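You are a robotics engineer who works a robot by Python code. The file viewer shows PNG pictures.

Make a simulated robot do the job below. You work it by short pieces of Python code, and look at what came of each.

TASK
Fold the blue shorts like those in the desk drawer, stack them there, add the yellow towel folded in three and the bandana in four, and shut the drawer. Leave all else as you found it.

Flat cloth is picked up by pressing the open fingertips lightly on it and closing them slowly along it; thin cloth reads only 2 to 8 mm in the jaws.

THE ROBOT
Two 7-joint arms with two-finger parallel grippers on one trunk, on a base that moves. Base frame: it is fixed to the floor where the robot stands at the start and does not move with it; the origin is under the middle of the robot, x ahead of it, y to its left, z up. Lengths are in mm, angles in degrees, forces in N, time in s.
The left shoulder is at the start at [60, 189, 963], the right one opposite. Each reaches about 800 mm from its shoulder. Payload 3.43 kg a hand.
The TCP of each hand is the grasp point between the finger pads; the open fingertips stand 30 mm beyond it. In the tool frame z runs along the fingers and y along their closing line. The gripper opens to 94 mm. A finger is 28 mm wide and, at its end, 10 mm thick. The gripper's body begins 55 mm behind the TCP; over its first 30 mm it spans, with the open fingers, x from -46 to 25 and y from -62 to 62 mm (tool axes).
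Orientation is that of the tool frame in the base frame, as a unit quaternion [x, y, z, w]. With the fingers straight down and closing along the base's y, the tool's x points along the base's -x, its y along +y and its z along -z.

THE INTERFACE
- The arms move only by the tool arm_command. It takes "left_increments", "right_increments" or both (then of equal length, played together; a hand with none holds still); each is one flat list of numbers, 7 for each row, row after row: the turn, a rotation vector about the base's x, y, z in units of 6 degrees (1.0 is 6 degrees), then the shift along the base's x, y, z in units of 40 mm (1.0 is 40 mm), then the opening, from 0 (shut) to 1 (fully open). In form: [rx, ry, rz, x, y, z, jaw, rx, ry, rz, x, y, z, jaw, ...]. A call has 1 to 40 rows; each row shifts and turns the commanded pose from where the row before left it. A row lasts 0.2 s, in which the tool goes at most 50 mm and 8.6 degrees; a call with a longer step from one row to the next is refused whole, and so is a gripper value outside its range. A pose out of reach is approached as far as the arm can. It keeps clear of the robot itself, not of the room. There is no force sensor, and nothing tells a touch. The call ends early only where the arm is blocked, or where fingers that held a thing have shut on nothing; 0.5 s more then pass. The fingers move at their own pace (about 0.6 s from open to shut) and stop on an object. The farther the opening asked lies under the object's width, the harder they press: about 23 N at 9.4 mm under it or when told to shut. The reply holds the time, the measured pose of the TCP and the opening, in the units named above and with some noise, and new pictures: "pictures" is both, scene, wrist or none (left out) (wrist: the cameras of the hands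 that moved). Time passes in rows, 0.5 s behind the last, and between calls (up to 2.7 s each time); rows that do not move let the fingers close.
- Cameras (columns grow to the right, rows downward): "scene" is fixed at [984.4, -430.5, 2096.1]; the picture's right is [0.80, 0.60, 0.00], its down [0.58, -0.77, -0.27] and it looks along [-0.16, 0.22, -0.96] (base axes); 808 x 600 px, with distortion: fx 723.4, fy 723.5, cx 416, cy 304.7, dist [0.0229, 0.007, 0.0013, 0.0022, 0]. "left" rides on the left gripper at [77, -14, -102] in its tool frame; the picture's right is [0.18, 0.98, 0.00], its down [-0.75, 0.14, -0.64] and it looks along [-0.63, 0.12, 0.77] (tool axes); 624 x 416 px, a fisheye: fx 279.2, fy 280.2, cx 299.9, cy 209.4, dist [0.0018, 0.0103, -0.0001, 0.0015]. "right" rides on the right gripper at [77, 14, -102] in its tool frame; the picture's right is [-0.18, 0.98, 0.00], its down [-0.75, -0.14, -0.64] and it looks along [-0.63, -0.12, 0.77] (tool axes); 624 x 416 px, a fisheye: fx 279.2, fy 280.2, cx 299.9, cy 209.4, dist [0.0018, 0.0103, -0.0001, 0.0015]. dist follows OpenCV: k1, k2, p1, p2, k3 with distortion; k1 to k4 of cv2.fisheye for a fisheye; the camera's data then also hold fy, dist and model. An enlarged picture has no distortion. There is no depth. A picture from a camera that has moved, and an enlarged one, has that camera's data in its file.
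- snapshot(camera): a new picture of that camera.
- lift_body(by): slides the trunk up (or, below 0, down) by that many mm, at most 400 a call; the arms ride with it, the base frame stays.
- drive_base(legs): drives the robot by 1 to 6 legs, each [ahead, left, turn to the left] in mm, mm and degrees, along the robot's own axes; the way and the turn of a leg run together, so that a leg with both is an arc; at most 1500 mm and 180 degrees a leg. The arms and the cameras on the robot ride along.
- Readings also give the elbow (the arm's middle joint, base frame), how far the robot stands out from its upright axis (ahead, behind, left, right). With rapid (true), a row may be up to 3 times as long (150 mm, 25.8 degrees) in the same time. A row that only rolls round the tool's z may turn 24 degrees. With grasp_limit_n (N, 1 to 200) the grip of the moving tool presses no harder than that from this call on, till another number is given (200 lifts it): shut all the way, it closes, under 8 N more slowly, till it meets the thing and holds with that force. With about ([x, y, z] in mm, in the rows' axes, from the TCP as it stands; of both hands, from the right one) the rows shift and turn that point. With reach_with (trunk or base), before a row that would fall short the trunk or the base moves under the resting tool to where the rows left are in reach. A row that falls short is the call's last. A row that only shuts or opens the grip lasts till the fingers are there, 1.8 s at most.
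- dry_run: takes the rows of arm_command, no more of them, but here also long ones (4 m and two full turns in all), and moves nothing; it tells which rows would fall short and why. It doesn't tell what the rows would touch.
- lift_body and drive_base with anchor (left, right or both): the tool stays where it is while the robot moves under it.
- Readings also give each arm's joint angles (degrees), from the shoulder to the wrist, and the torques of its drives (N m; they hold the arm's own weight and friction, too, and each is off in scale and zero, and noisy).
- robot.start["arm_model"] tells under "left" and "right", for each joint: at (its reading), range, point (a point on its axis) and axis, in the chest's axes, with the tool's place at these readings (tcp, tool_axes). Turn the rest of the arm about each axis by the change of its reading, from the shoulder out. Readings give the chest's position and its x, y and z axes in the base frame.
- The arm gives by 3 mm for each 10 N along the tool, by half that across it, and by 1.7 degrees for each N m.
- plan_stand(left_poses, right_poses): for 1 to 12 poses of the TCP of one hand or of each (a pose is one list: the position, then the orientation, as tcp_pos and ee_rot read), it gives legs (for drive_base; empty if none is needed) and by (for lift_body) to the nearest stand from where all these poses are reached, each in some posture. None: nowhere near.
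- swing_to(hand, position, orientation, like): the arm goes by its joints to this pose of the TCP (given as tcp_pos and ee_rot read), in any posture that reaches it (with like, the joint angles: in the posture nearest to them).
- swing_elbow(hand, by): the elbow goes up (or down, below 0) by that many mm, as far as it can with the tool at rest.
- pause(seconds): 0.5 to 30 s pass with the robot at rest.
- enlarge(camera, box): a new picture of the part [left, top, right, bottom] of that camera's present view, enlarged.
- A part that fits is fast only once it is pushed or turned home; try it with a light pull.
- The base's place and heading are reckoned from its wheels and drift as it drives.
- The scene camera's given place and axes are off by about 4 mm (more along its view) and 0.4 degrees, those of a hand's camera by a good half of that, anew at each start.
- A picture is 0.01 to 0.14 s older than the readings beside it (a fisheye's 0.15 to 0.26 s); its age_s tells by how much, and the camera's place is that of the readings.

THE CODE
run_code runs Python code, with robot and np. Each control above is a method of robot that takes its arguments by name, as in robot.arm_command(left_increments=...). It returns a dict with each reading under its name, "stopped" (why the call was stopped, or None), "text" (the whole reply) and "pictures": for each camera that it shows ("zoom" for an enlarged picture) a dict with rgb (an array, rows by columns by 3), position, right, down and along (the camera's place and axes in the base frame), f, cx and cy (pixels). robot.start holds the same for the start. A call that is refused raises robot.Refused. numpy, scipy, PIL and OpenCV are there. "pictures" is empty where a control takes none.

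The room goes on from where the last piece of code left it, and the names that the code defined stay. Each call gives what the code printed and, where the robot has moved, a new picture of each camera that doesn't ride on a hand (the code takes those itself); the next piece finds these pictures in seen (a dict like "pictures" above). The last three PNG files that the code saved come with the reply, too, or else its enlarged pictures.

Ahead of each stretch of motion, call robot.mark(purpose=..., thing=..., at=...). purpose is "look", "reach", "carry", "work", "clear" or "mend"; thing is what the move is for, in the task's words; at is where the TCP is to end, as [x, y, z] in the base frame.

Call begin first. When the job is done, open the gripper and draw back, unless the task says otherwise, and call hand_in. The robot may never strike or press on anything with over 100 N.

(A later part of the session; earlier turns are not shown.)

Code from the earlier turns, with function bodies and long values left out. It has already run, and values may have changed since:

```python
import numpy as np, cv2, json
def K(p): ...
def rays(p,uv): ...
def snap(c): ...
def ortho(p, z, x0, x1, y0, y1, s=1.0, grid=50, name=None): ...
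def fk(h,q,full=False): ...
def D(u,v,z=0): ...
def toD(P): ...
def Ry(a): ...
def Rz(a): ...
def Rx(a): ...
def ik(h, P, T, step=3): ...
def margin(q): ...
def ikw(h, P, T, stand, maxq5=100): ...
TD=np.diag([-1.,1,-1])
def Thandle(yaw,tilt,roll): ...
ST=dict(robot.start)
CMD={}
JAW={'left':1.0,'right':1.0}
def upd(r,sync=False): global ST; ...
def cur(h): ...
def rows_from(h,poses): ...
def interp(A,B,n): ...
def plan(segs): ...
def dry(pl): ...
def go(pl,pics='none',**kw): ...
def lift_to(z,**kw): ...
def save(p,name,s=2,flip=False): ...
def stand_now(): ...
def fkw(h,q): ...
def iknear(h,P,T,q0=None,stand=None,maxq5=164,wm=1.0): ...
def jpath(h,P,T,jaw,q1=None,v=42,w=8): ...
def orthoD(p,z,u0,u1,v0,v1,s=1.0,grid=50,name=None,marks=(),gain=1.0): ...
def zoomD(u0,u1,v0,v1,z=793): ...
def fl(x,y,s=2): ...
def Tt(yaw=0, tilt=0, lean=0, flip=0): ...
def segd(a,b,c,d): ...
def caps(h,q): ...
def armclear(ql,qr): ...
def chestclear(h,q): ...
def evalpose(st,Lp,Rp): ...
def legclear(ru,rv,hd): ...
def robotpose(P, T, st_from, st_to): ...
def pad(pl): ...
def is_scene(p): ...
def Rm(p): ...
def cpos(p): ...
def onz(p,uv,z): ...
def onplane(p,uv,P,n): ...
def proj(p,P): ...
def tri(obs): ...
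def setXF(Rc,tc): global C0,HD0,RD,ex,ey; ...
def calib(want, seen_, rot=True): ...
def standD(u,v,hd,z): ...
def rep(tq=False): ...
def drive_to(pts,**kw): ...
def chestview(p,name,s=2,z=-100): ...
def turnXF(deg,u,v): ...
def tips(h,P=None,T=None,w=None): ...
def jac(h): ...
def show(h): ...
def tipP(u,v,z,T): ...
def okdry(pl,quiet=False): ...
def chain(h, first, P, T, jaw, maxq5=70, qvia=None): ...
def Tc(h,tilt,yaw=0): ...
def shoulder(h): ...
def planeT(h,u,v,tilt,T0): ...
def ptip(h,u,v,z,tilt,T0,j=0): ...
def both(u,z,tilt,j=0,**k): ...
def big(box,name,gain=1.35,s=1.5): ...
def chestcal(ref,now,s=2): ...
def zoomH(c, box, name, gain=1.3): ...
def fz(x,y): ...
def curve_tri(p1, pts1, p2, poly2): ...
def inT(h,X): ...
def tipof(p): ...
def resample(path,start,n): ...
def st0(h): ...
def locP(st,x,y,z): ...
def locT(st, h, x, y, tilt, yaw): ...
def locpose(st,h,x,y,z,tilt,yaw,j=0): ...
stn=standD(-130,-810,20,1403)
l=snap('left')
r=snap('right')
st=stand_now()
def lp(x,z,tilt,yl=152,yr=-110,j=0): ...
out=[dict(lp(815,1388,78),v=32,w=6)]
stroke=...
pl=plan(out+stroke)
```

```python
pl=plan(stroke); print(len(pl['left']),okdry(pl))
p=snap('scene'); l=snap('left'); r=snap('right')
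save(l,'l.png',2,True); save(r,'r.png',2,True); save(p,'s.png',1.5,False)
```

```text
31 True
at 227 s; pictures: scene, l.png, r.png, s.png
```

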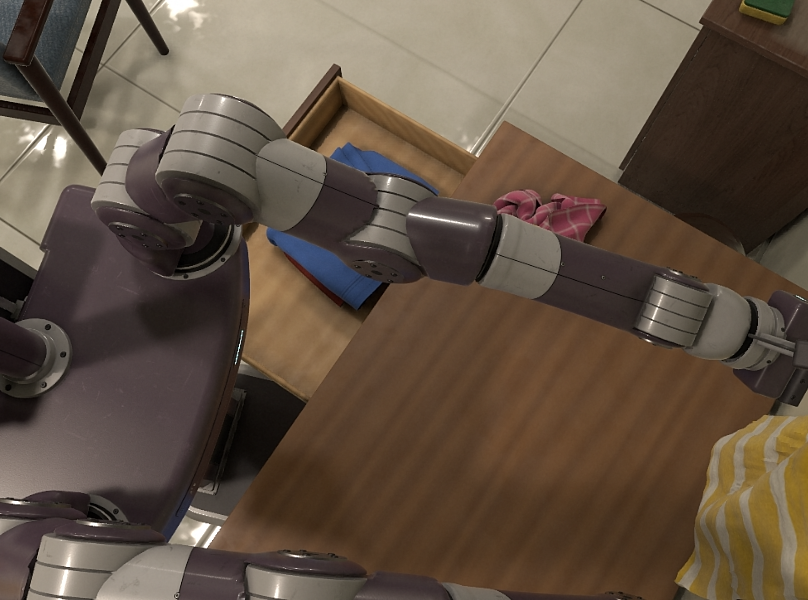

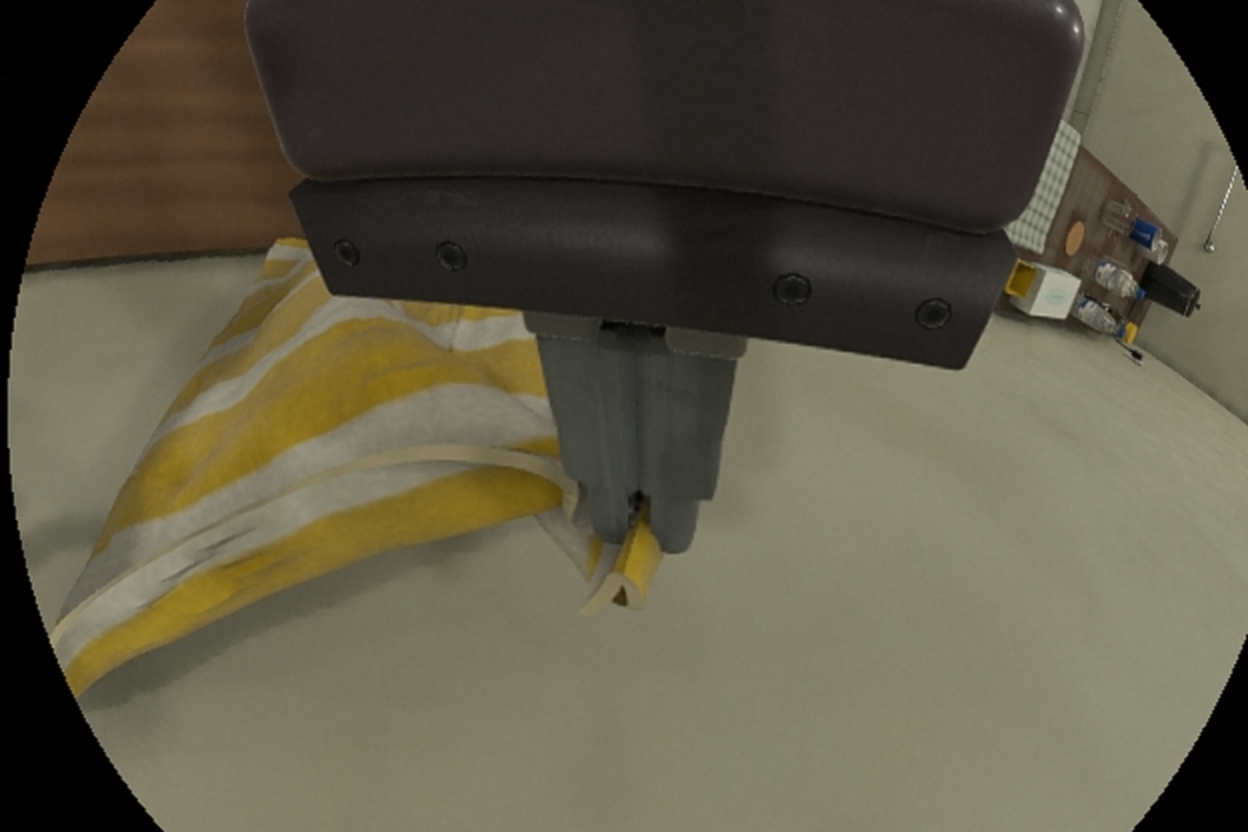

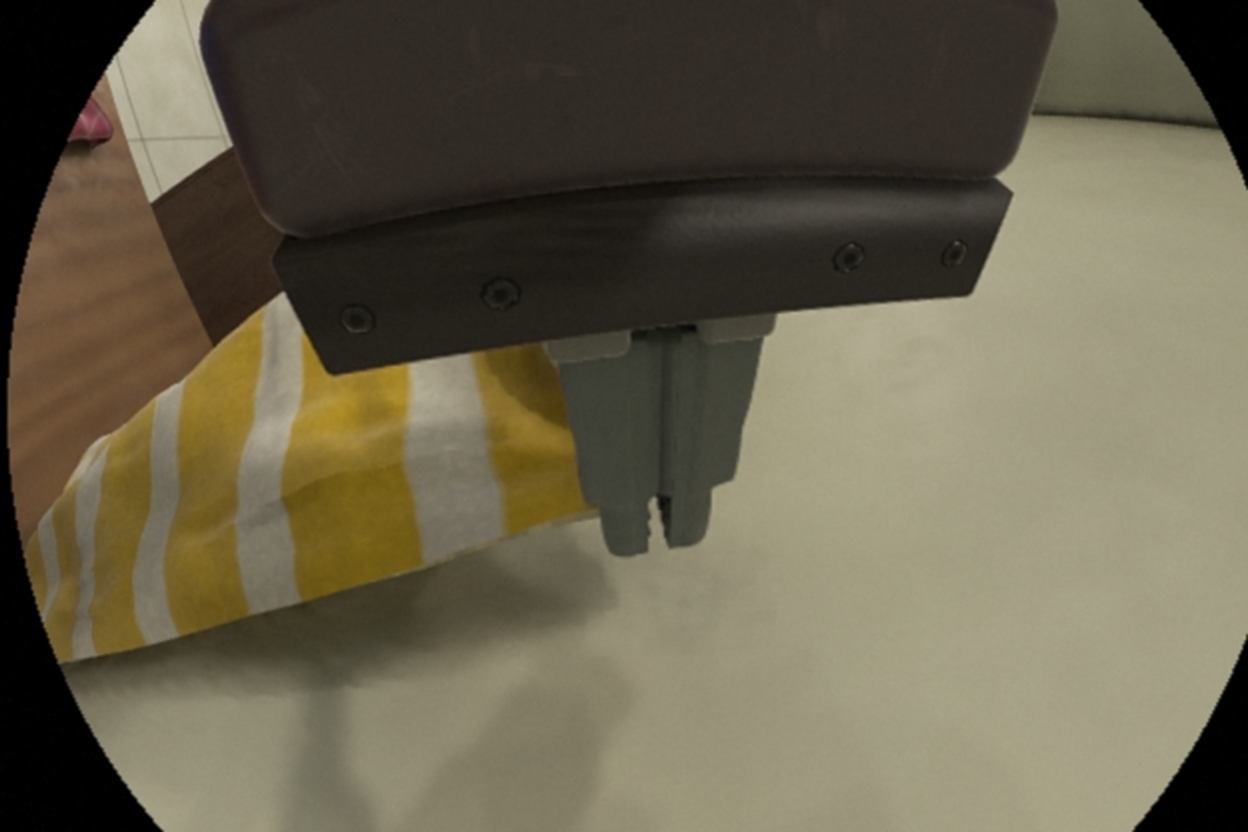

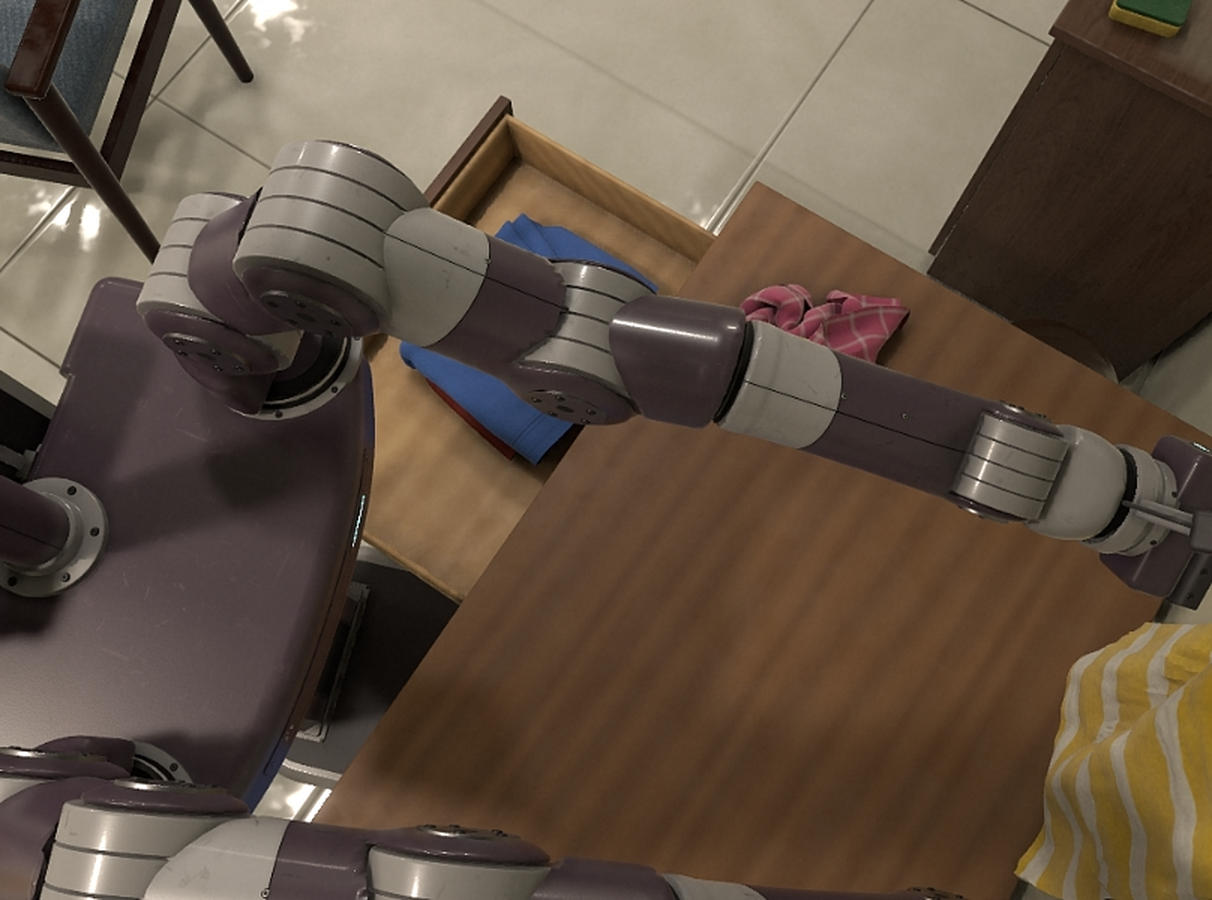

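```python
robot.mark(purpose='work',thing='yellow towel',at=[float(x) for x in stroke[-1]['right'][0]])
go(stroke[:4]); rep()
p=snap('scene'); l=snap('left'); r=snap('right')
save(l,'l.png',2,True); save(r,'r.png',2,True); save(p,'s.png',1.5,False)
```

```text
left uvz [230.8, -525.0, 1080.5] err [-2.5, -1.1, 1.4] 0.5 w 3.4 q [-6, 10, 84, 72, 4, -12, 147] 
right uvz [316.1, -771.8, 1080.1] err [-3.8, 1.8, 1.0] 0.3 w 3.6 q [-13, 29, 52, 94, 7, -23, -84] 
t 232.2 base uv [-132.0, -812.0] hd 19.1 chest z 1402.8 stopped None
at 232 s; pictures: scene, l.png, r.png, s.png
```

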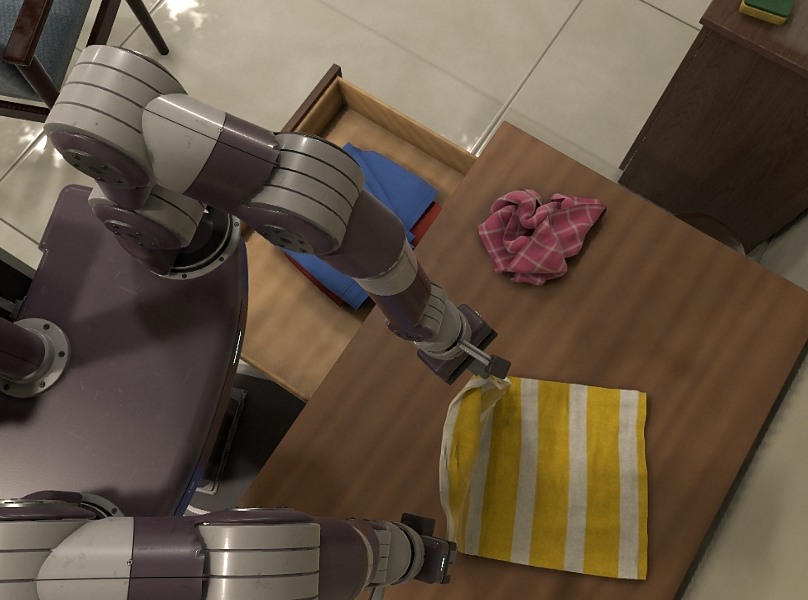

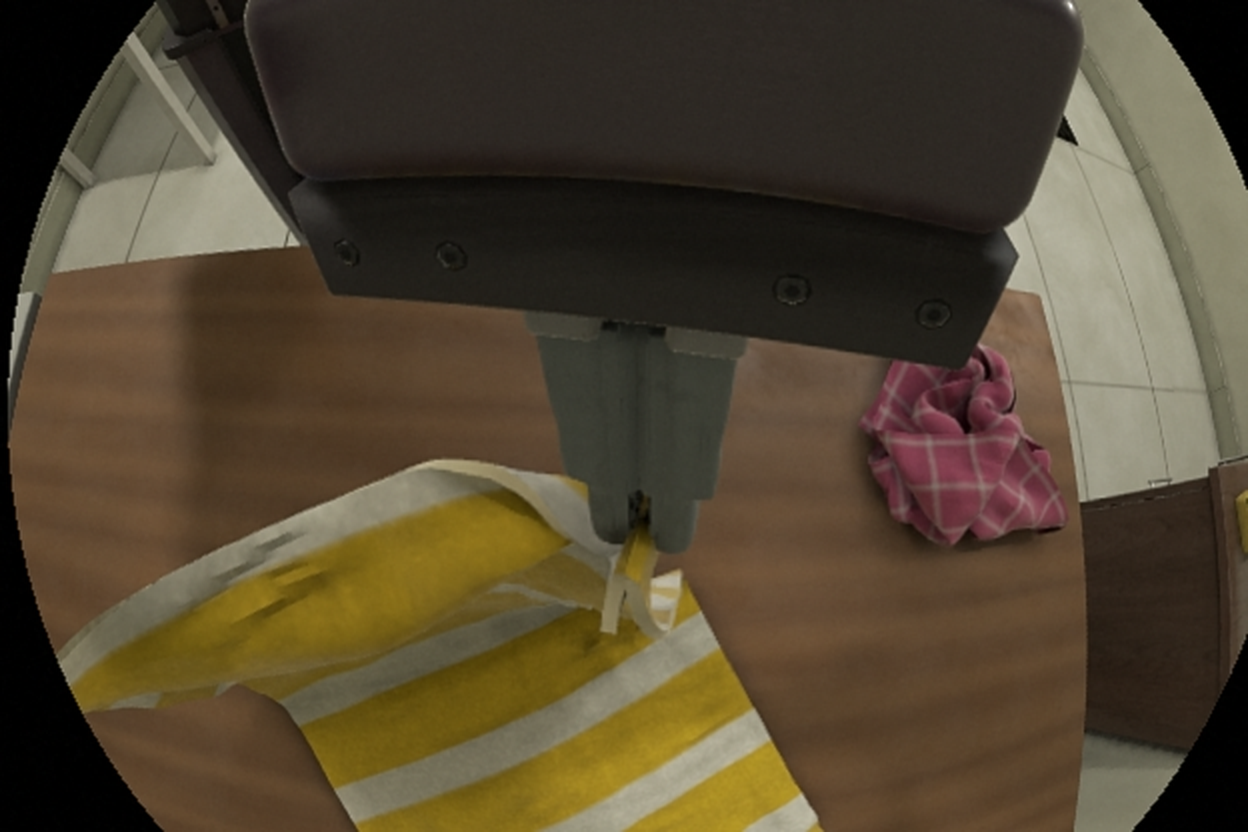

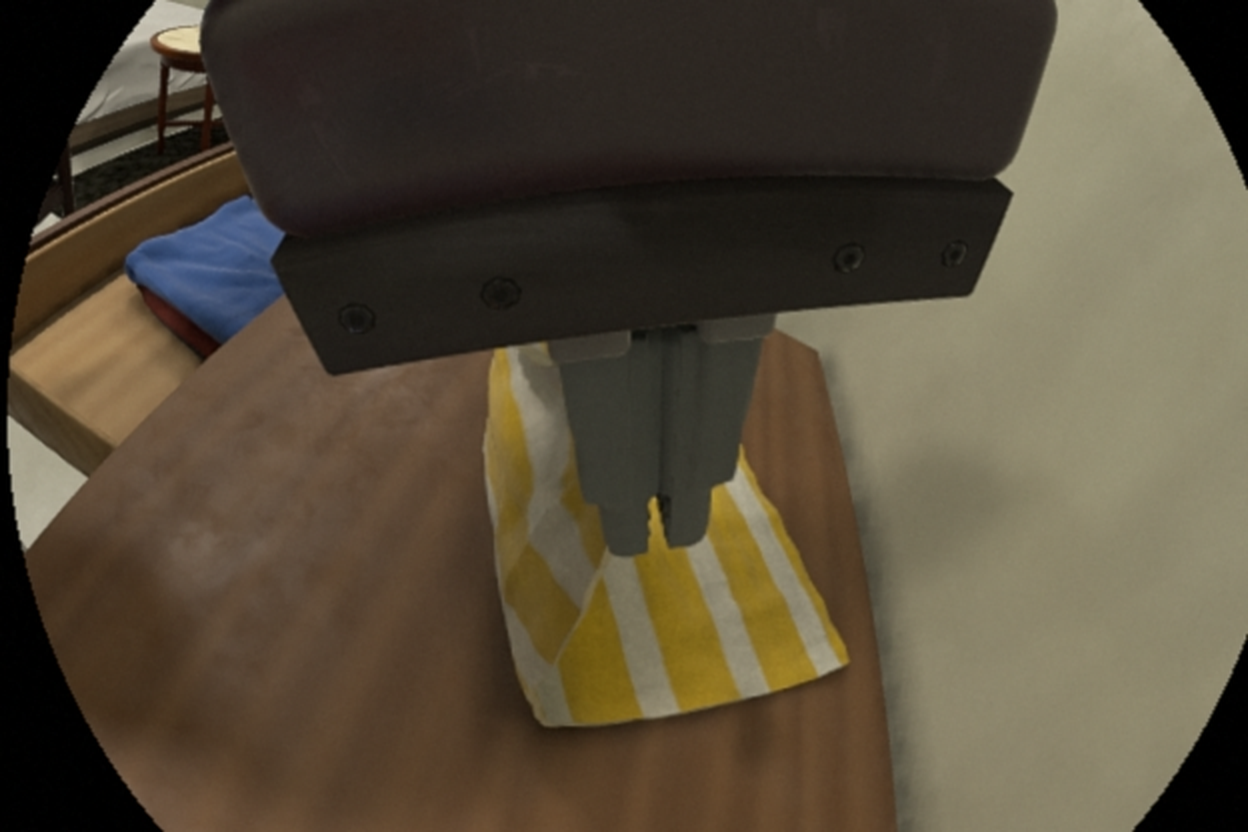

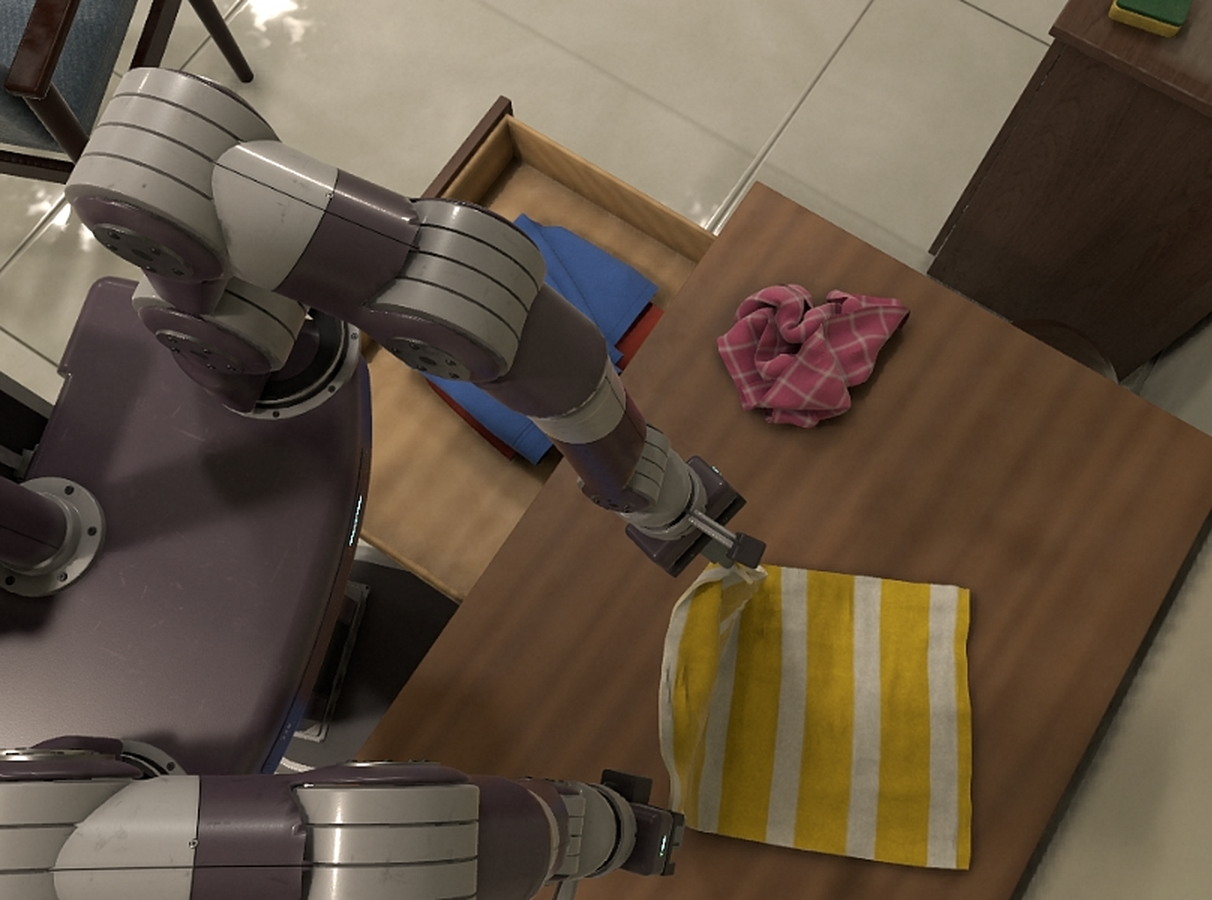

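```python
def loc(X,st_=None):
    s_=st_ or st; return Rz(s_[2]).T@(np.array(X)-np.array([s_[0],s_[1],0]))
pts={'FL':(969,589),'FR':(969,869),'L1':(783,567),'R1':(708,832)}
for k,xy in pts.items():
    X=onz(p,((xy[0]+.5)/1.5-.5,(xy[1]+.5)/1.5-.5),801); print(k,toD(X).round(),loc(X).round())
print('hand FR',toD(onz(r,fl(848,661),801)).round(),loc(onz(r,fl(848,661),801)).round(),loc(onz(r,fl(572,725),801)).round())
print('left edge hand',loc(onz(l,fl(698,612),801)).round(),loc(onz(l,fl(800,793),801)).round(),'right edge',loc(onz(l,fl(298,724),801)).round(),loc(onz(l,fl(355,822),801)).round())
orthoD(p,801,0,700,-950,-250,1.3,50,'o.png')
```

```text
FL [ 497. -333.  801.] [750. 246. 801.]
FR [ 644. -610.  801.] [798. -63. 801.]
L1 [ 299. -432.  801.] [529. 218. 801.]
R1 [ 382. -737.  801.] [509. -97. 801.]
hand FR [ 644. -626.  801.] [792. -78. 801.] [ 514. -106.  801.]
left edge hand [531. 202. 801.] [710. 222. 801.] right edge [ 512. -117.  801.] [ 598. -107.  801.]
at 232 s; pictures: o.png
```

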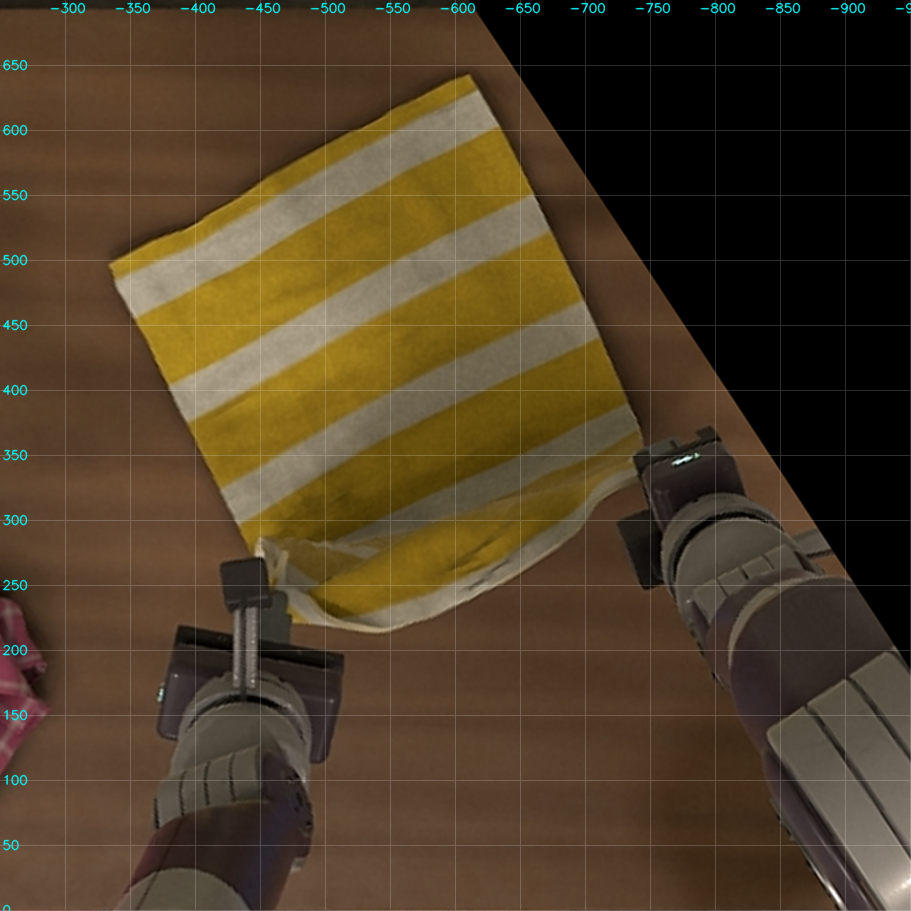

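```python
def lp2(xl,yl,xr,yr,z,tilt,j=0,zl=None): return dict(left=locpose(st,'left',xl,yl,zl or z,tilt,148,j),right=locpose(st,'right',xr,yr,z,tilt,93,j))
segs=[dict(lp2(350,148,355,-118,950,17),v=32),dict(lp2(285,143,290,-127,878,10),v=28),dict(lp2(250,140,258,-131,828,4),v=20)]
print(np.round(evalpose(st,segs[-1]['left'],segs[-1]['right'])))
if okdry(segs):
    go(segs); rep()
p=snap('scene'); l=snap('left'); r=snap('right')
save(l,'l.png',2,True); save(r,'r.png',2,True); orthoD(p,801,-50,700,-950,-250,1.3,50,'o.png')
```

```text
[ 11. 137.  60.]
left uvz [56.1, -599.0, 856.9] err [-2.1, -1.1, 2.0] 0.2 w 3.4 q [-15, 60, 81, 53, 2, -18, 162] 
right uvz [150.8, -849.8, 855.2] err [-3.8, 1.9, 0.3] 0.3 w 3.6 q [-18, 70, 58, 71, 1, -24, -76] 
t 236.8 base uv [-132.0, -812.0] hd 19.1 chest z 1399.2 stopped None
at 237 s; pictures: scene, l.png, r.png, o.png
```

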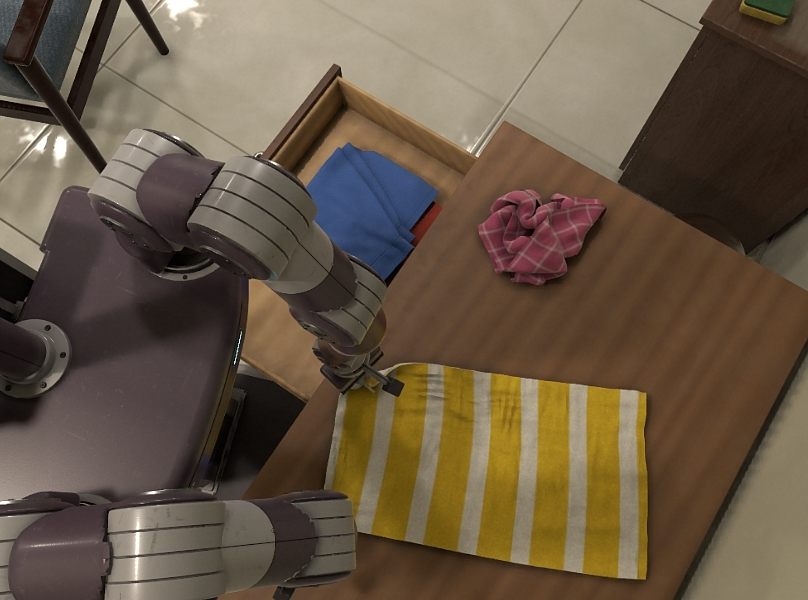

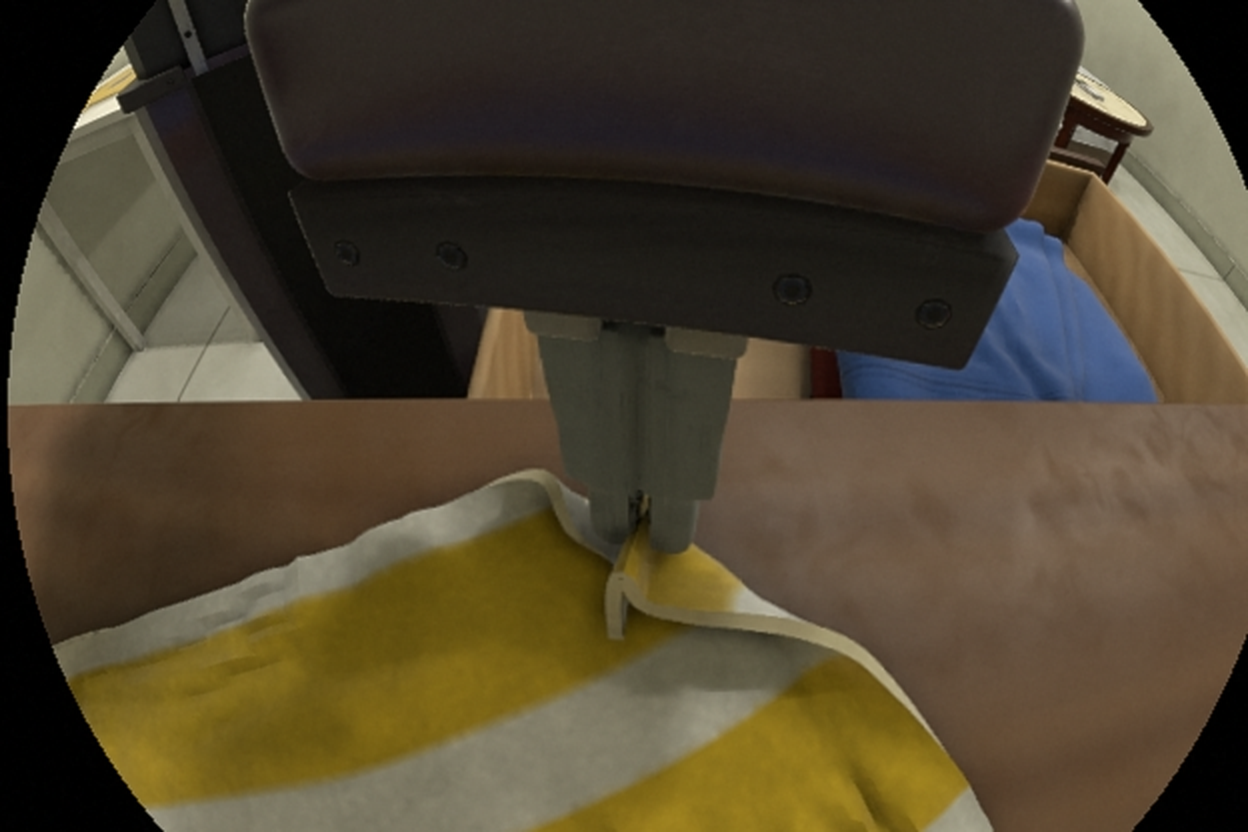

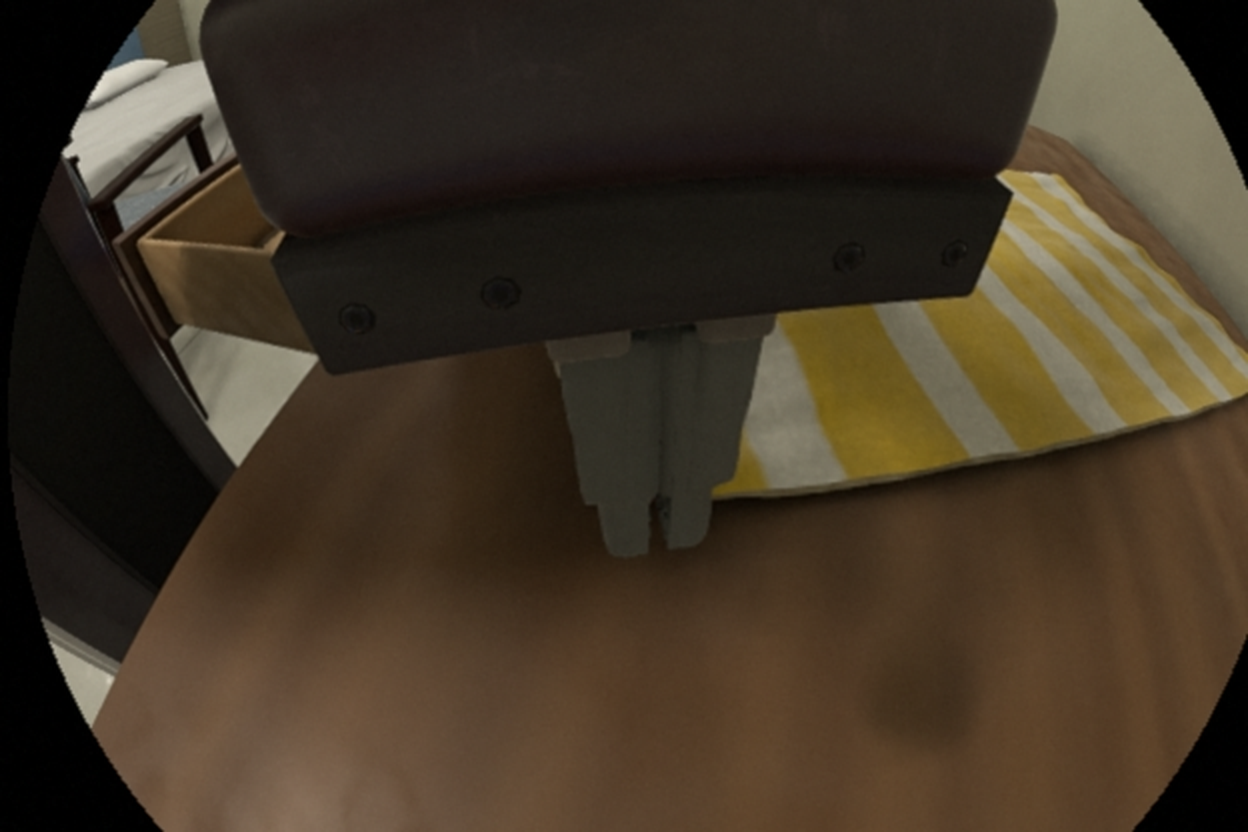

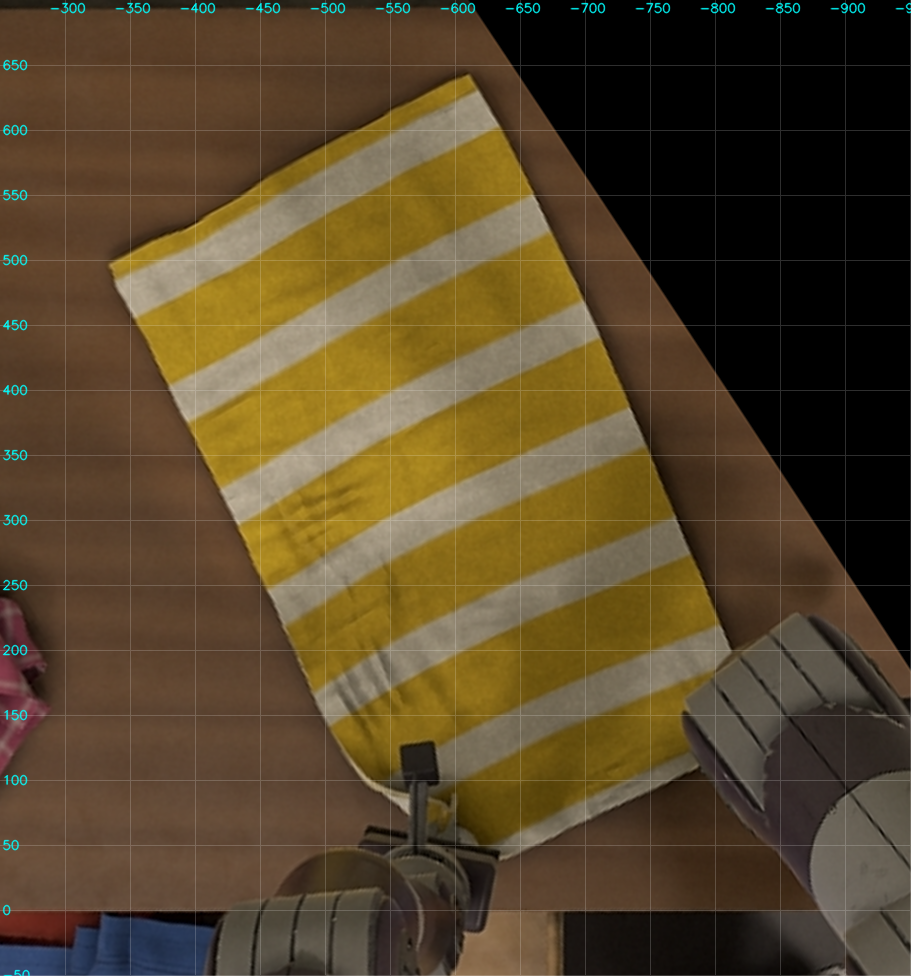

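```python
def o2D(x,y,u1=700,v1=-250,s=1.3): return np.array([u1-y/s,v1-x/s])
Rs={'FR':(470,74),'w1f':(478,91),'w1n':(499,126),'w2f':(535,195),'w2n':(552,232),'w3f':(584,300),'w3n':(599,337),'w4f':(631,406),'w4n':(647,447),'w5f':(675,518),'w5n':(690,555),'w6f':(719,624),'w6n':(735,662)}
Ls={'FL':(109,264),'w1f':(115,280),'w1n':(135,319),'w2f':(168,386),'w2n':(188,422),'w3f':(220,489),'w3n':(237,526),'w4f':(268,590),'w4n':(286,627),'w5f':(313,692),'w5n':(329,727)}
for nm,S in (('R',Rs),('L',Ls)):
    o=None;acc=0
    for k,xy in S.items():
        q=o2D(*xy); acc+=0 if o is None else np.linalg.norm(q-o); o=q
        print(nm,k,q.round(),loc(D(q[0],q[1],801)).round()[:2],round(acc))
for k,xy in {'w6n':(768,490),'w6f':(847,480),'w5n':(970,457),'w5f':(1019,449),'w4n':(1094,433),'w4f':(1126,426),'w3n':(1173,413),'w3f':(1192,408)}.items(): print('hand R',k,loc(onz(r,fl(*xy),802)).round())
print('hand L w5n',loc(onz(l,fl(968,790),803)).round(), 'near edge',loc(onz(l,fl(60,645),803)).round(),loc(onz(l,fl(300,557),803)).round())
print('desk edge',toD(onz(l,fl(100,404),798)).round(),toD(onz(l,fl(800,400),798)).round(),toD(onz(l,fl(1150,403),798)).round())
```

```text
R FR [ 643. -612.] [796. -64.] 0
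R w1f [ 630. -618.] [782. -66.] 14
R w1n [ 603. -634.] [751. -72.] 46
R w2f [ 550. -662.] [692. -81.] 106
R w2n [ 522. -675.] [661. -84.] 137
R w3f [ 469. -699.] [603. -90.] 195
R w3n [ 441. -711.] [573. -92.] 226
R w4f [ 388. -735.] [514. -98.] 284
R w4n [ 356. -748.] [481. -99.] 318
R w5f [ 302. -769.] [ 422. -101.] 377
R w5n [ 273. -781.] [ 391. -103.] 407
R w6f [ 220. -803.] [ 334. -107.] 465
R w6n [ 191. -815.] [ 302. -109.] 497
L FL [ 497. -334.] [749. 246.] 0
L w1f [ 485. -338.] [736. 246.] 13
L w1n [ 455. -354.] [703. 241.] 47
L w2f [ 403. -379.] [646. 234.] 104
L w2n [ 375. -395.] [614. 228.] 136
L w3f [ 324. -419.] [558. 222.] 193
L w3n [ 295. -432.] [526. 219.] 224
L w4f [ 246. -456.] [472. 213.] 279
L w4n [ 218. -470.] [441. 209.] 311
L w5f [ 168. -491.] [387. 206.] 365
L w5n [ 141. -503.] [357. 203.] 395
hand R w6n [ 300. -112.  802.]
hand R w6f [ 331. -112.  802.]
hand R w5n [ 391. -108.  802.]
hand R w5f [ 422. -107.  802.]
hand R w4n [ 482. -104.  802.]
hand R w4f [ 515. -103.  802.]
hand R w3n [577. -99. 802.]
hand R w3f [607. -97. 802.]
hand L w5n [363. 196. 803.] near edge [ 227. -106.  803.] [217.  24. 803.]
desk edge [  -7. -890.  798.] [   2. -537.  798.] [   6. -330.  798.]
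at 237 s; pictures: none, as the robot has not moved
```

```python
for q in ([0,30,70,70,0,-20,160],[0,30,70,70,60,-20,160],[0,30,70,70,90,-20,160],[0,30,70,70,130,-20,147]):
    P,T=fkw('left',np.array(q,float)); Tl=Rz(st[2]).T@T
    print(q,loc(P).round(),'z',Tl[:,2].round(2),'x',Tl[:,0].round(2))
print(ST['left_joint angles'])
```

```text
[0, 30, 70, 70, 0, -20, 160] [ 470.  189. 1037.] z [ 0.5  -0.   -0.87] x [ 0.81 -0.34  0.47]
[0, 30, 70, 70, 60, -20, 160] [ 435.  250. 1031.] z [ 0.33  0.3  -0.9 ] x [0.67 0.59 0.44]
[0, 30, 70, 70, 90, -20, 160] [ 401.  259. 1025.] z [ 0.16  0.34 -0.93] x [0.28 0.88 0.38]
[0, 30, 70, 70, 130, -20, 147] [ 356.  243. 1017.] z [-0.05  0.26 -0.96] x [-0.14  0.95  0.27]
[-15.1, 60.4, 80.6, 52.9, 1.5, -18.2, 161.7]
at 237 s; pictures: none, as the robot has not moved
```

```python
def LT(yaw,tilt=0,lean=0): return Rz(st[2])@Rx(lean)@Ry(-tilt)@Rz(yaw)@TD
def LP(x,y,z,yaw,tilt=0,lean=0,j=0):
    T=LT(yaw,tilt,lean); return (locP(st,x,y,z)-T[:,2]*27,T,j)
print((Rz(st[2]).T@LT(0,0,15))[:,2])
fold=[dict(left=LP(285,147,880,160,10,15),right=LP(300,-126,885,94,8),v=25,w=7),
      dict(left=LP(378,160,932,212,10,20),right=LP(418,-114,950,95,12),v=25,w=7),
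      dict(left=LP(455,170,885,254,8,18),right=LP(520,-105,897,96,14),v=25,w=7),
      dict(left=LP(497,176,836,275,6,14),right=LP(568,-101,836,97,12),v=16,w=7)]
def bestq(h,pose,stand=None,n=1):
    s_=stand or stand_now(); Rb=Rz(s_[2]); o=np.array([s_[0],s_[1],s_[3]])
    S=ik(h,Rb.T@(np.array(pose[0])-o),Rb.T@pose[1],2)
    return [q.round() for q in sorted(S,key=lambda q:-margin(q))[:n]]
for s in fold: print(bestq('left',s['left']),bestq('right',s['right']))
pl=plan(fold); print(len(pl['left']),okdry(pl))
```

```text
[-1.95498688e-18  2.58819045e-01 -9.65925826e-01]
[array([ -28.,   59.,   62.,   75., -134.,   25.,  -37.])] [array([-17.,  68.,  39.,  95.,   5., -30., -82.])]
[array([-21.,  49.,  62.,  67., -91.,  22., -38.])] [array([-13.,  55.,  38.,  87.,  13., -12., -95.])]
[array([-14.,  85.,  10.,  80., -84.,  19., -11.])] [array([-12.,  75.,  29.,  58., -33.,   5., -52.])]
[array([ -9.,  94.,  15.,  50., -43.,  22., -36.])] [array([-11., 105.,   9.,  30.,  -5.,  24., -82.])]
DRY 23 right hand would fall short: row 19, 20, 21, 22, 23 (row 19: the arm can't take that pose from this posture; short by 12.0 mm and 0.0 degrees; another posture of the arm reaches the last pose; with reach_with the robot looks for a place from which the rows are in reach)
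23 False
at 237 s; pictures: scene
```

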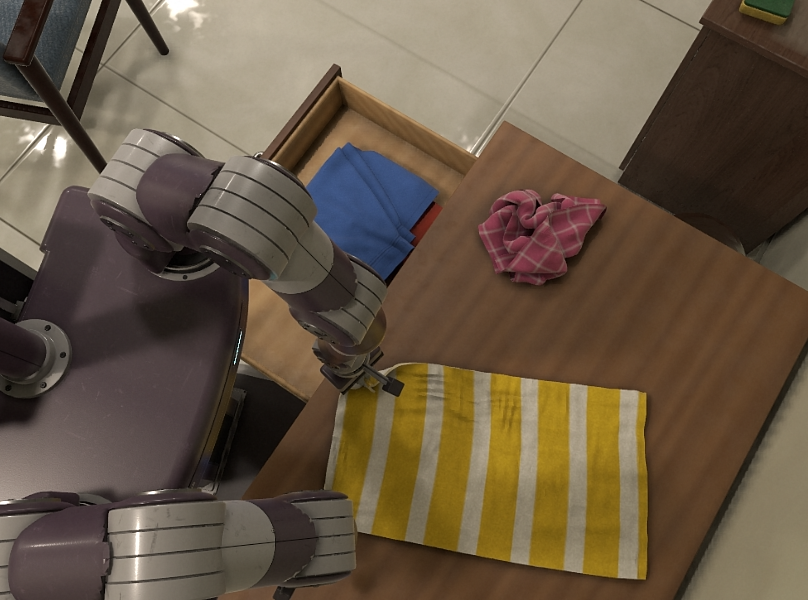

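```python
for dx in (0,50,90):
  for cz in (1400,1330,1280,1220,1160):
    s_=list(st); P_=locP(st,dx,0,0); s_[0],s_[1]=P_[0],P_[1]; s_[3]=cz
    print(dx,cz,bestq('right',LP(602,-72,803,97,0),s_),bestq('left',LP(566,188,803,97,0),s_),bestq('left',LP(566,188,803,277,0,10),s_))
for cz in (1400,1330,1280):
    s_=list(st); s_[3]=cz
    print(cz,evalpose(s_,(CMD['left'][0],CMD['left'][1]),(CMD['right'][0],CMD['right'][1])))
```

```text
0 1400 [] [] []
0 1330 [] [array([ -0., 107.,  -0.,  29.,  -0.,  44.,  97.])] [array([ -5., 111.,  -3.,  27., -14.,  48., -69.])]
0 1280 [] [array([-0., 91.,  5., 46., -0., 38., 97.])] [array([ -5.,  95.,  -1.,  48., -16.,  40., -66.])]
0 1220 [array([-12.,  97.,  -6.,  35.,   0.,  54., -85.])] [array([-0., 82., -2., 63., -0., 36., 97.])] [array([ -5.,  78.,  11.,  53., -16.,  40., -66.])]
0 1160 [array([-12.,  86.,  -8.,  51.,   0.,  52., -85.])] [array([-0., 73., -1., 71., -0., 38., 97.])] [array([ -5.,  75.,  -6.,  72., -16.,  40., -66.])]
50 1400 [] [array([ -0., 115.,  -2.,  33.,  -0.,  34.,  97.])] [array([ -5., 119.,  -6.,  31., -16.,  38., -65.])]
50 1330 [array([-13., 107.,   1.,  29.,   0.,  44., -84.])] [array([-0., 90., 12., 52., -0., 26., 97.])] [array([ -5.,  93.,   7.,  54., -21.,  29., -59.])]
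50 1280 [array([-13.,  91.,   6.,  45.,   0.,  38., -84.])] [array([-0., 81., 10., 65., -0., 24., 97.])] [array([ -5.,  84.,   6.,  66., -23.,  27., -57.])]
50 1220 [array([-13.,  82.,  -1.,  63.,   0.,  36., -84.])] [array([-0., 67., 18., 69., -0., 26., 97.])] [array([ -5.,  68.,  16.,  69., -21.,  29., -59.])]
50 1160 [array([-13.,  72.,  -0.,  70.,   0.,  38., -84.])] [array([-0., 60., 11., 80., -0., 28., 97.])] [array([ -5.,  61.,  10.,  80., -20.,  30., -60.])]
90 1400 [array([-14., 125.,  -7.,  18.,   0.,  44., -83.])] [array([ -0., 103.,   7.,  50.,  -0.,  20.,  97.])] [array([ -6., 102.,  12.,  43., -24.,  25., -55.])]
90 1330 [array([-14.,  96.,   3.,  54.,   0.,  28., -83.])] [array([-0., 84., 15., 64., -0., 16., 97.])] [array([ -6.,  87.,  11.,  66., -31.,  20., -48.])]
90 1280 [array([-14.,  85.,   3.,  65.,   0.,  26., -83.])] [array([-0., 73., 20., 71., -0., 16., 97.])] [array([ -6.,  75.,  17.,  72., -31.,  20., -48.])]
90 1220 [array([-14.,  69.,  15.,  68.,   0.,  28., -83.])] [array([-0., 61., 23., 78., -0., 18., 97.])] [array([ -6.,  62.,  21.,  78., -28.,  21., -51.])]
90 1160 [array([-14.,  62.,   9.,  79.,   0.,  30., -83.])] [array([-0., 56., 12., 92., -0., 20., 97.])] [array([ -6.,  57.,  11.,  92., -26.,  23., -53.])]
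1400 (np.float64(11.0), np.float64(138.00473078059974), np.float64(58.25599248624863))
1330 (np.float64(11.0), np.float64(131.05700010379047), np.float64(46.42800944666013))
1280 (np.float64(11.0), np.float64(131.92061467112276), np.float64(28.16837765018232))
at 237 s; pictures: none, as the robot has not moved
```

```python
robot.mark(purpose='work',thing='yellow towel',at=[float(x) for x in fold[-1]['right'][0]])
keep={h:CMD[h] for h in CMD}
lift_to(1300,anchor='both'); rep()
print({h:(CMD[h][0]-keep[h][0]).round(1) for h in CMD},JAW)
pl=plan(fold); print(len(pl['left']),okdry(pl))
```

```text
left uvz [56.0, -599.2, 858.1] err [0.0, 0.0, 0.0] 0.0 w 3.4 q [-15, 60, 80, 54, 2, -18, 162] 
right uvz [151.5, -849.6, 856.8] err [0.0, 0.0, 0.0] 0.0 w 3.6 q [-18, 71, 56, 74, 1, -25, -76] 
t 238.8 base uv [-132.0, -812.0] hd 19.1 chest z 1397.2 stopped None
{'left': array([-2.2, -1.3,  3.2]), 'right': array([-3.1,  2.1,  1.9])} {'left': 0.0, 'right': 0.0}
DRY 23 right hand would fall short: row 19, 20, 21, 22, 23 (row 19: joint 7 at its end (1 is at the shoulder); short by 12.0 mm and 0.0 degrees; another posture of the arm reaches the last pose; with reach_with the robot looks for a place from which the rows are in reach)
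23 False
at 239 s; pictures: scene
```

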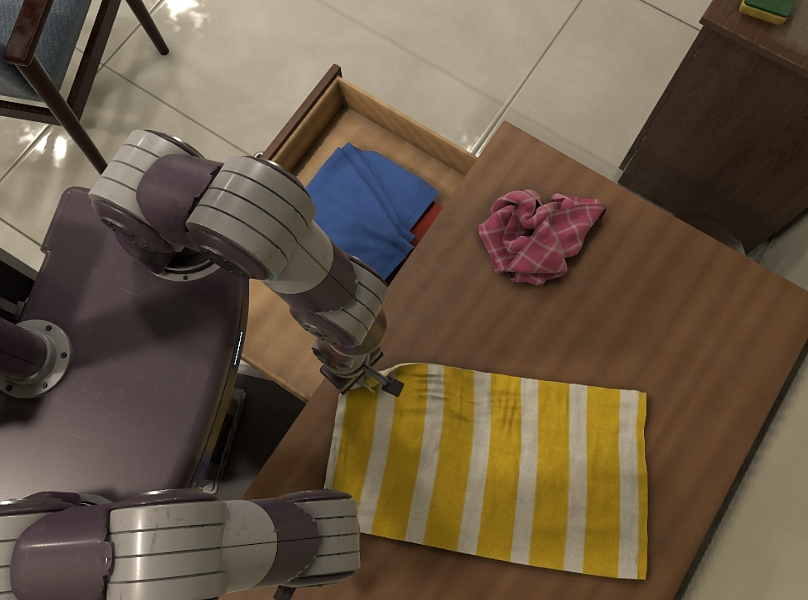

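```python
print({k:v for k,v in ST.items() if k in ('text','stopped')})
def RP(x,y,z,yaw,tilt,j=0,h='right'):
    az=st[2]+np.degrees(np.arctan2(y-(189 if h=='left' else -189),x-59)); T=Rz(az)@Ry(-tilt)@Rz(-az)@Rz(st[2])@Rz(yaw)@TD
    return (locP(st,x,y,z)-T[:,2]*27,T,j)
for tl in ((8,12,14,14),(10,16,20,20),(12,20,26,28)):
    fold=[dict(left=LP(285,147,880,160,10,15),right=RP(300,-126,885,94,tl[0]),v=25,w=7),
      dict(left=LP(378,160,932,212,10,20),right=RP(418,-114,950,95,tl[1]),v=25,w=7),
      dict(left=LP(455,170,885,254,8,18),right=RP(520,-105,897,96,tl[2]),v=25,w=7),
      dict(left=LP(497,176,836,275,6,14),right=RP(568,-101,836,97,tl[3]),v=16,w=7)]
    print(tl,bestq('right',fold[-1]['right']),bestq('right',RP(610,-101,825,97,tl[3])),okdry(fold))
```

```text
{'stopped': None, 'text': 'time: 238.8\nleft_tcp_pos: [765.3, -345.4, 858.1]\nleft_ee_rot: [0.993, -0.114, 0.035, -0.011]\nleft_grip_width: 3.4\nleft_joint angles: [-15.2, 59.7, 80.4, 54.1, 1.5, -18.5, 161.8]\nleft_joint torques: [0.18, -9.02, -1.95, 0.51, 0.04, -0.14, -0.06]\nleft_elbow: [782.1, -347.0, 1333.9]\nright_tcp_pos: [859.9, -596.2, 856.8]\nright_ee_rot: [0.828, -0.56, 0.016, -0.033]\nright_grip_width: 3.6\nright_joint angles: [-17.5, 70.7, 56.3, 74.1, 1.2, -25.2, -76.5]\nright_joint torques: [-0.35, -16.19, -3.83, 0.83, -0.16, -0.22, -0.07]\nright_elbow: [898.1, -566.2, 1327.1]\nright hand out of reach, approached as far as the arm can: row 1\ntrunk travel left (down, up): [-970.0, 20.0]\nrobot x, y, heading: [576.9, -557.3, 18.9]\nstands out: [380.0, 250.0, 270.0, 270.0]\nchest position: [575.8, -557.5, 1397.2]\nchest axes: [[0.9462, 0.3236, -0.0014], [-0.3236, 0.9462, -0.0001], [0.0013, 0.0005, 1.0]]'}
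(8, 12, 14, 14) [array([-10., 103.,   9.,  36.,   0.,  18., -87.])] [] True
(10, 16, 20, 20) [array([-10.,  98.,  16.,  41.,   0.,   6., -88.])] [] True
(12, 20, 26, 28) [array([-10.,  94.,  22.,  43.,  -0.,  -8., -87.])] [array([ -9., 113.,  -0.,  35.,   1.,   4., -89.])] True
at 239 s; pictures: scene
```

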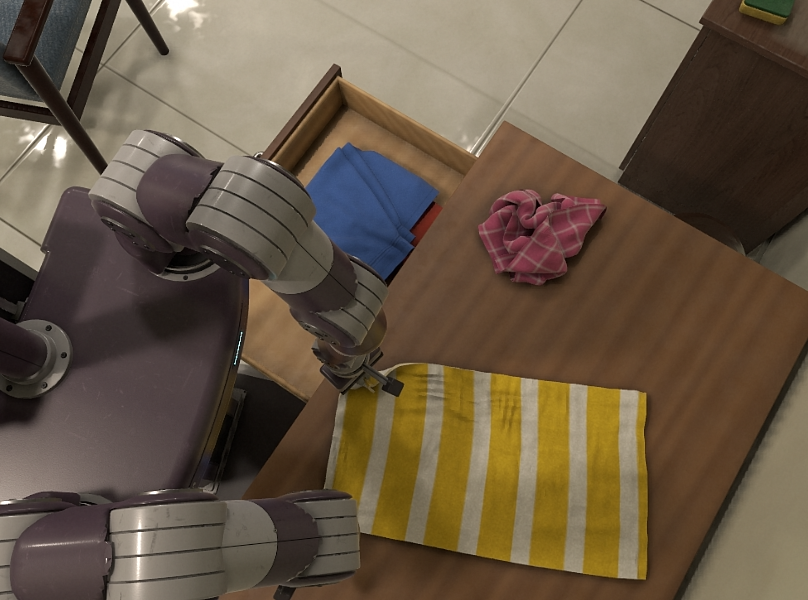

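```python
tl=(10,16,20,22)
fold=[dict(left=LP(285,147,880,160,10,15),right=RP(300,-126,885,94,tl[0]),v=25,w=7),
      dict(left=LP(378,160,932,212,10,20),right=RP(418,-114,950,95,tl[1]),v=25,w=7),
      dict(left=LP(455,170,885,254,8,18),right=RP(520,-105,897,96,tl[2]),v=25,w=7),
      dict(left=LP(492,176,836,275,6,14),right=RP(562,-101,836,97,tl[3]),v=16,w=7)]
if okdry(fold):
    rr=go(fold); rep(); print(rr['text'][-700:])
p=snap('scene'); l=snap('left'); r=snap('right')
save(l,'l.png',2,True); save(r,'r.png',2,True); orthoD(p,803,-50,700,-950,-250,1.3,50,'o.png')
```

```text
left uvz [277.1, -491.8, 860.9] err [0.7, -0.5, -1.2] 0.3 w 3.4 q [-10, 91, 18, 52, 134, -21, 148] 
right uvz [424.7, -728.5, 859.7] err [-0.3, -0.6, -1.3] 0.3 w 3.6 q [-10, 91, 29, 35, 0, 3, -87] 
t 243.9 base uv [-132.0, -812.0] hd 19.1 chest z 1394.4 stopped None

left_elbow: [863.0, -312.7, 1306.1]
right_tcp_pos: [1133.5, -476.1, 859.7]
right_ee_rot: [0.833, -0.519, 0.093, -0.166]
right_grip_width: 3.6
right_joint angles: [-9.8, 91.1, 29.0, 35.0, -0.2, 2.9, -87.2]
right_joint torques: [-0.42, -24.61, -10.2, -2.34, -0.1, -0.67, -0.1]
right_elbow: [936.0, -583.8, 1281.9]
left joints allow a turn about the tool's z of: [320.0, -40.0]
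right joints allow a turn about the tool's z of: [360.0, -240.0]
trunk travel left (down, up): [-970.0, 20.0]
robot x, y, heading: [576.9, -557.3, 18.9]
stands out: [590.0, 250.0, 260.0, 260.0]
chest position: [577.5, -556.7, 1394.4]
chest axes: [[0.9462, 0.3236, -0.0028], [-0.3236, 0.9462, -0.0002], [0.0025, 0.0011, 1.0]]
at 244 s; pictures: scene, l.png, r.png, o.png
```

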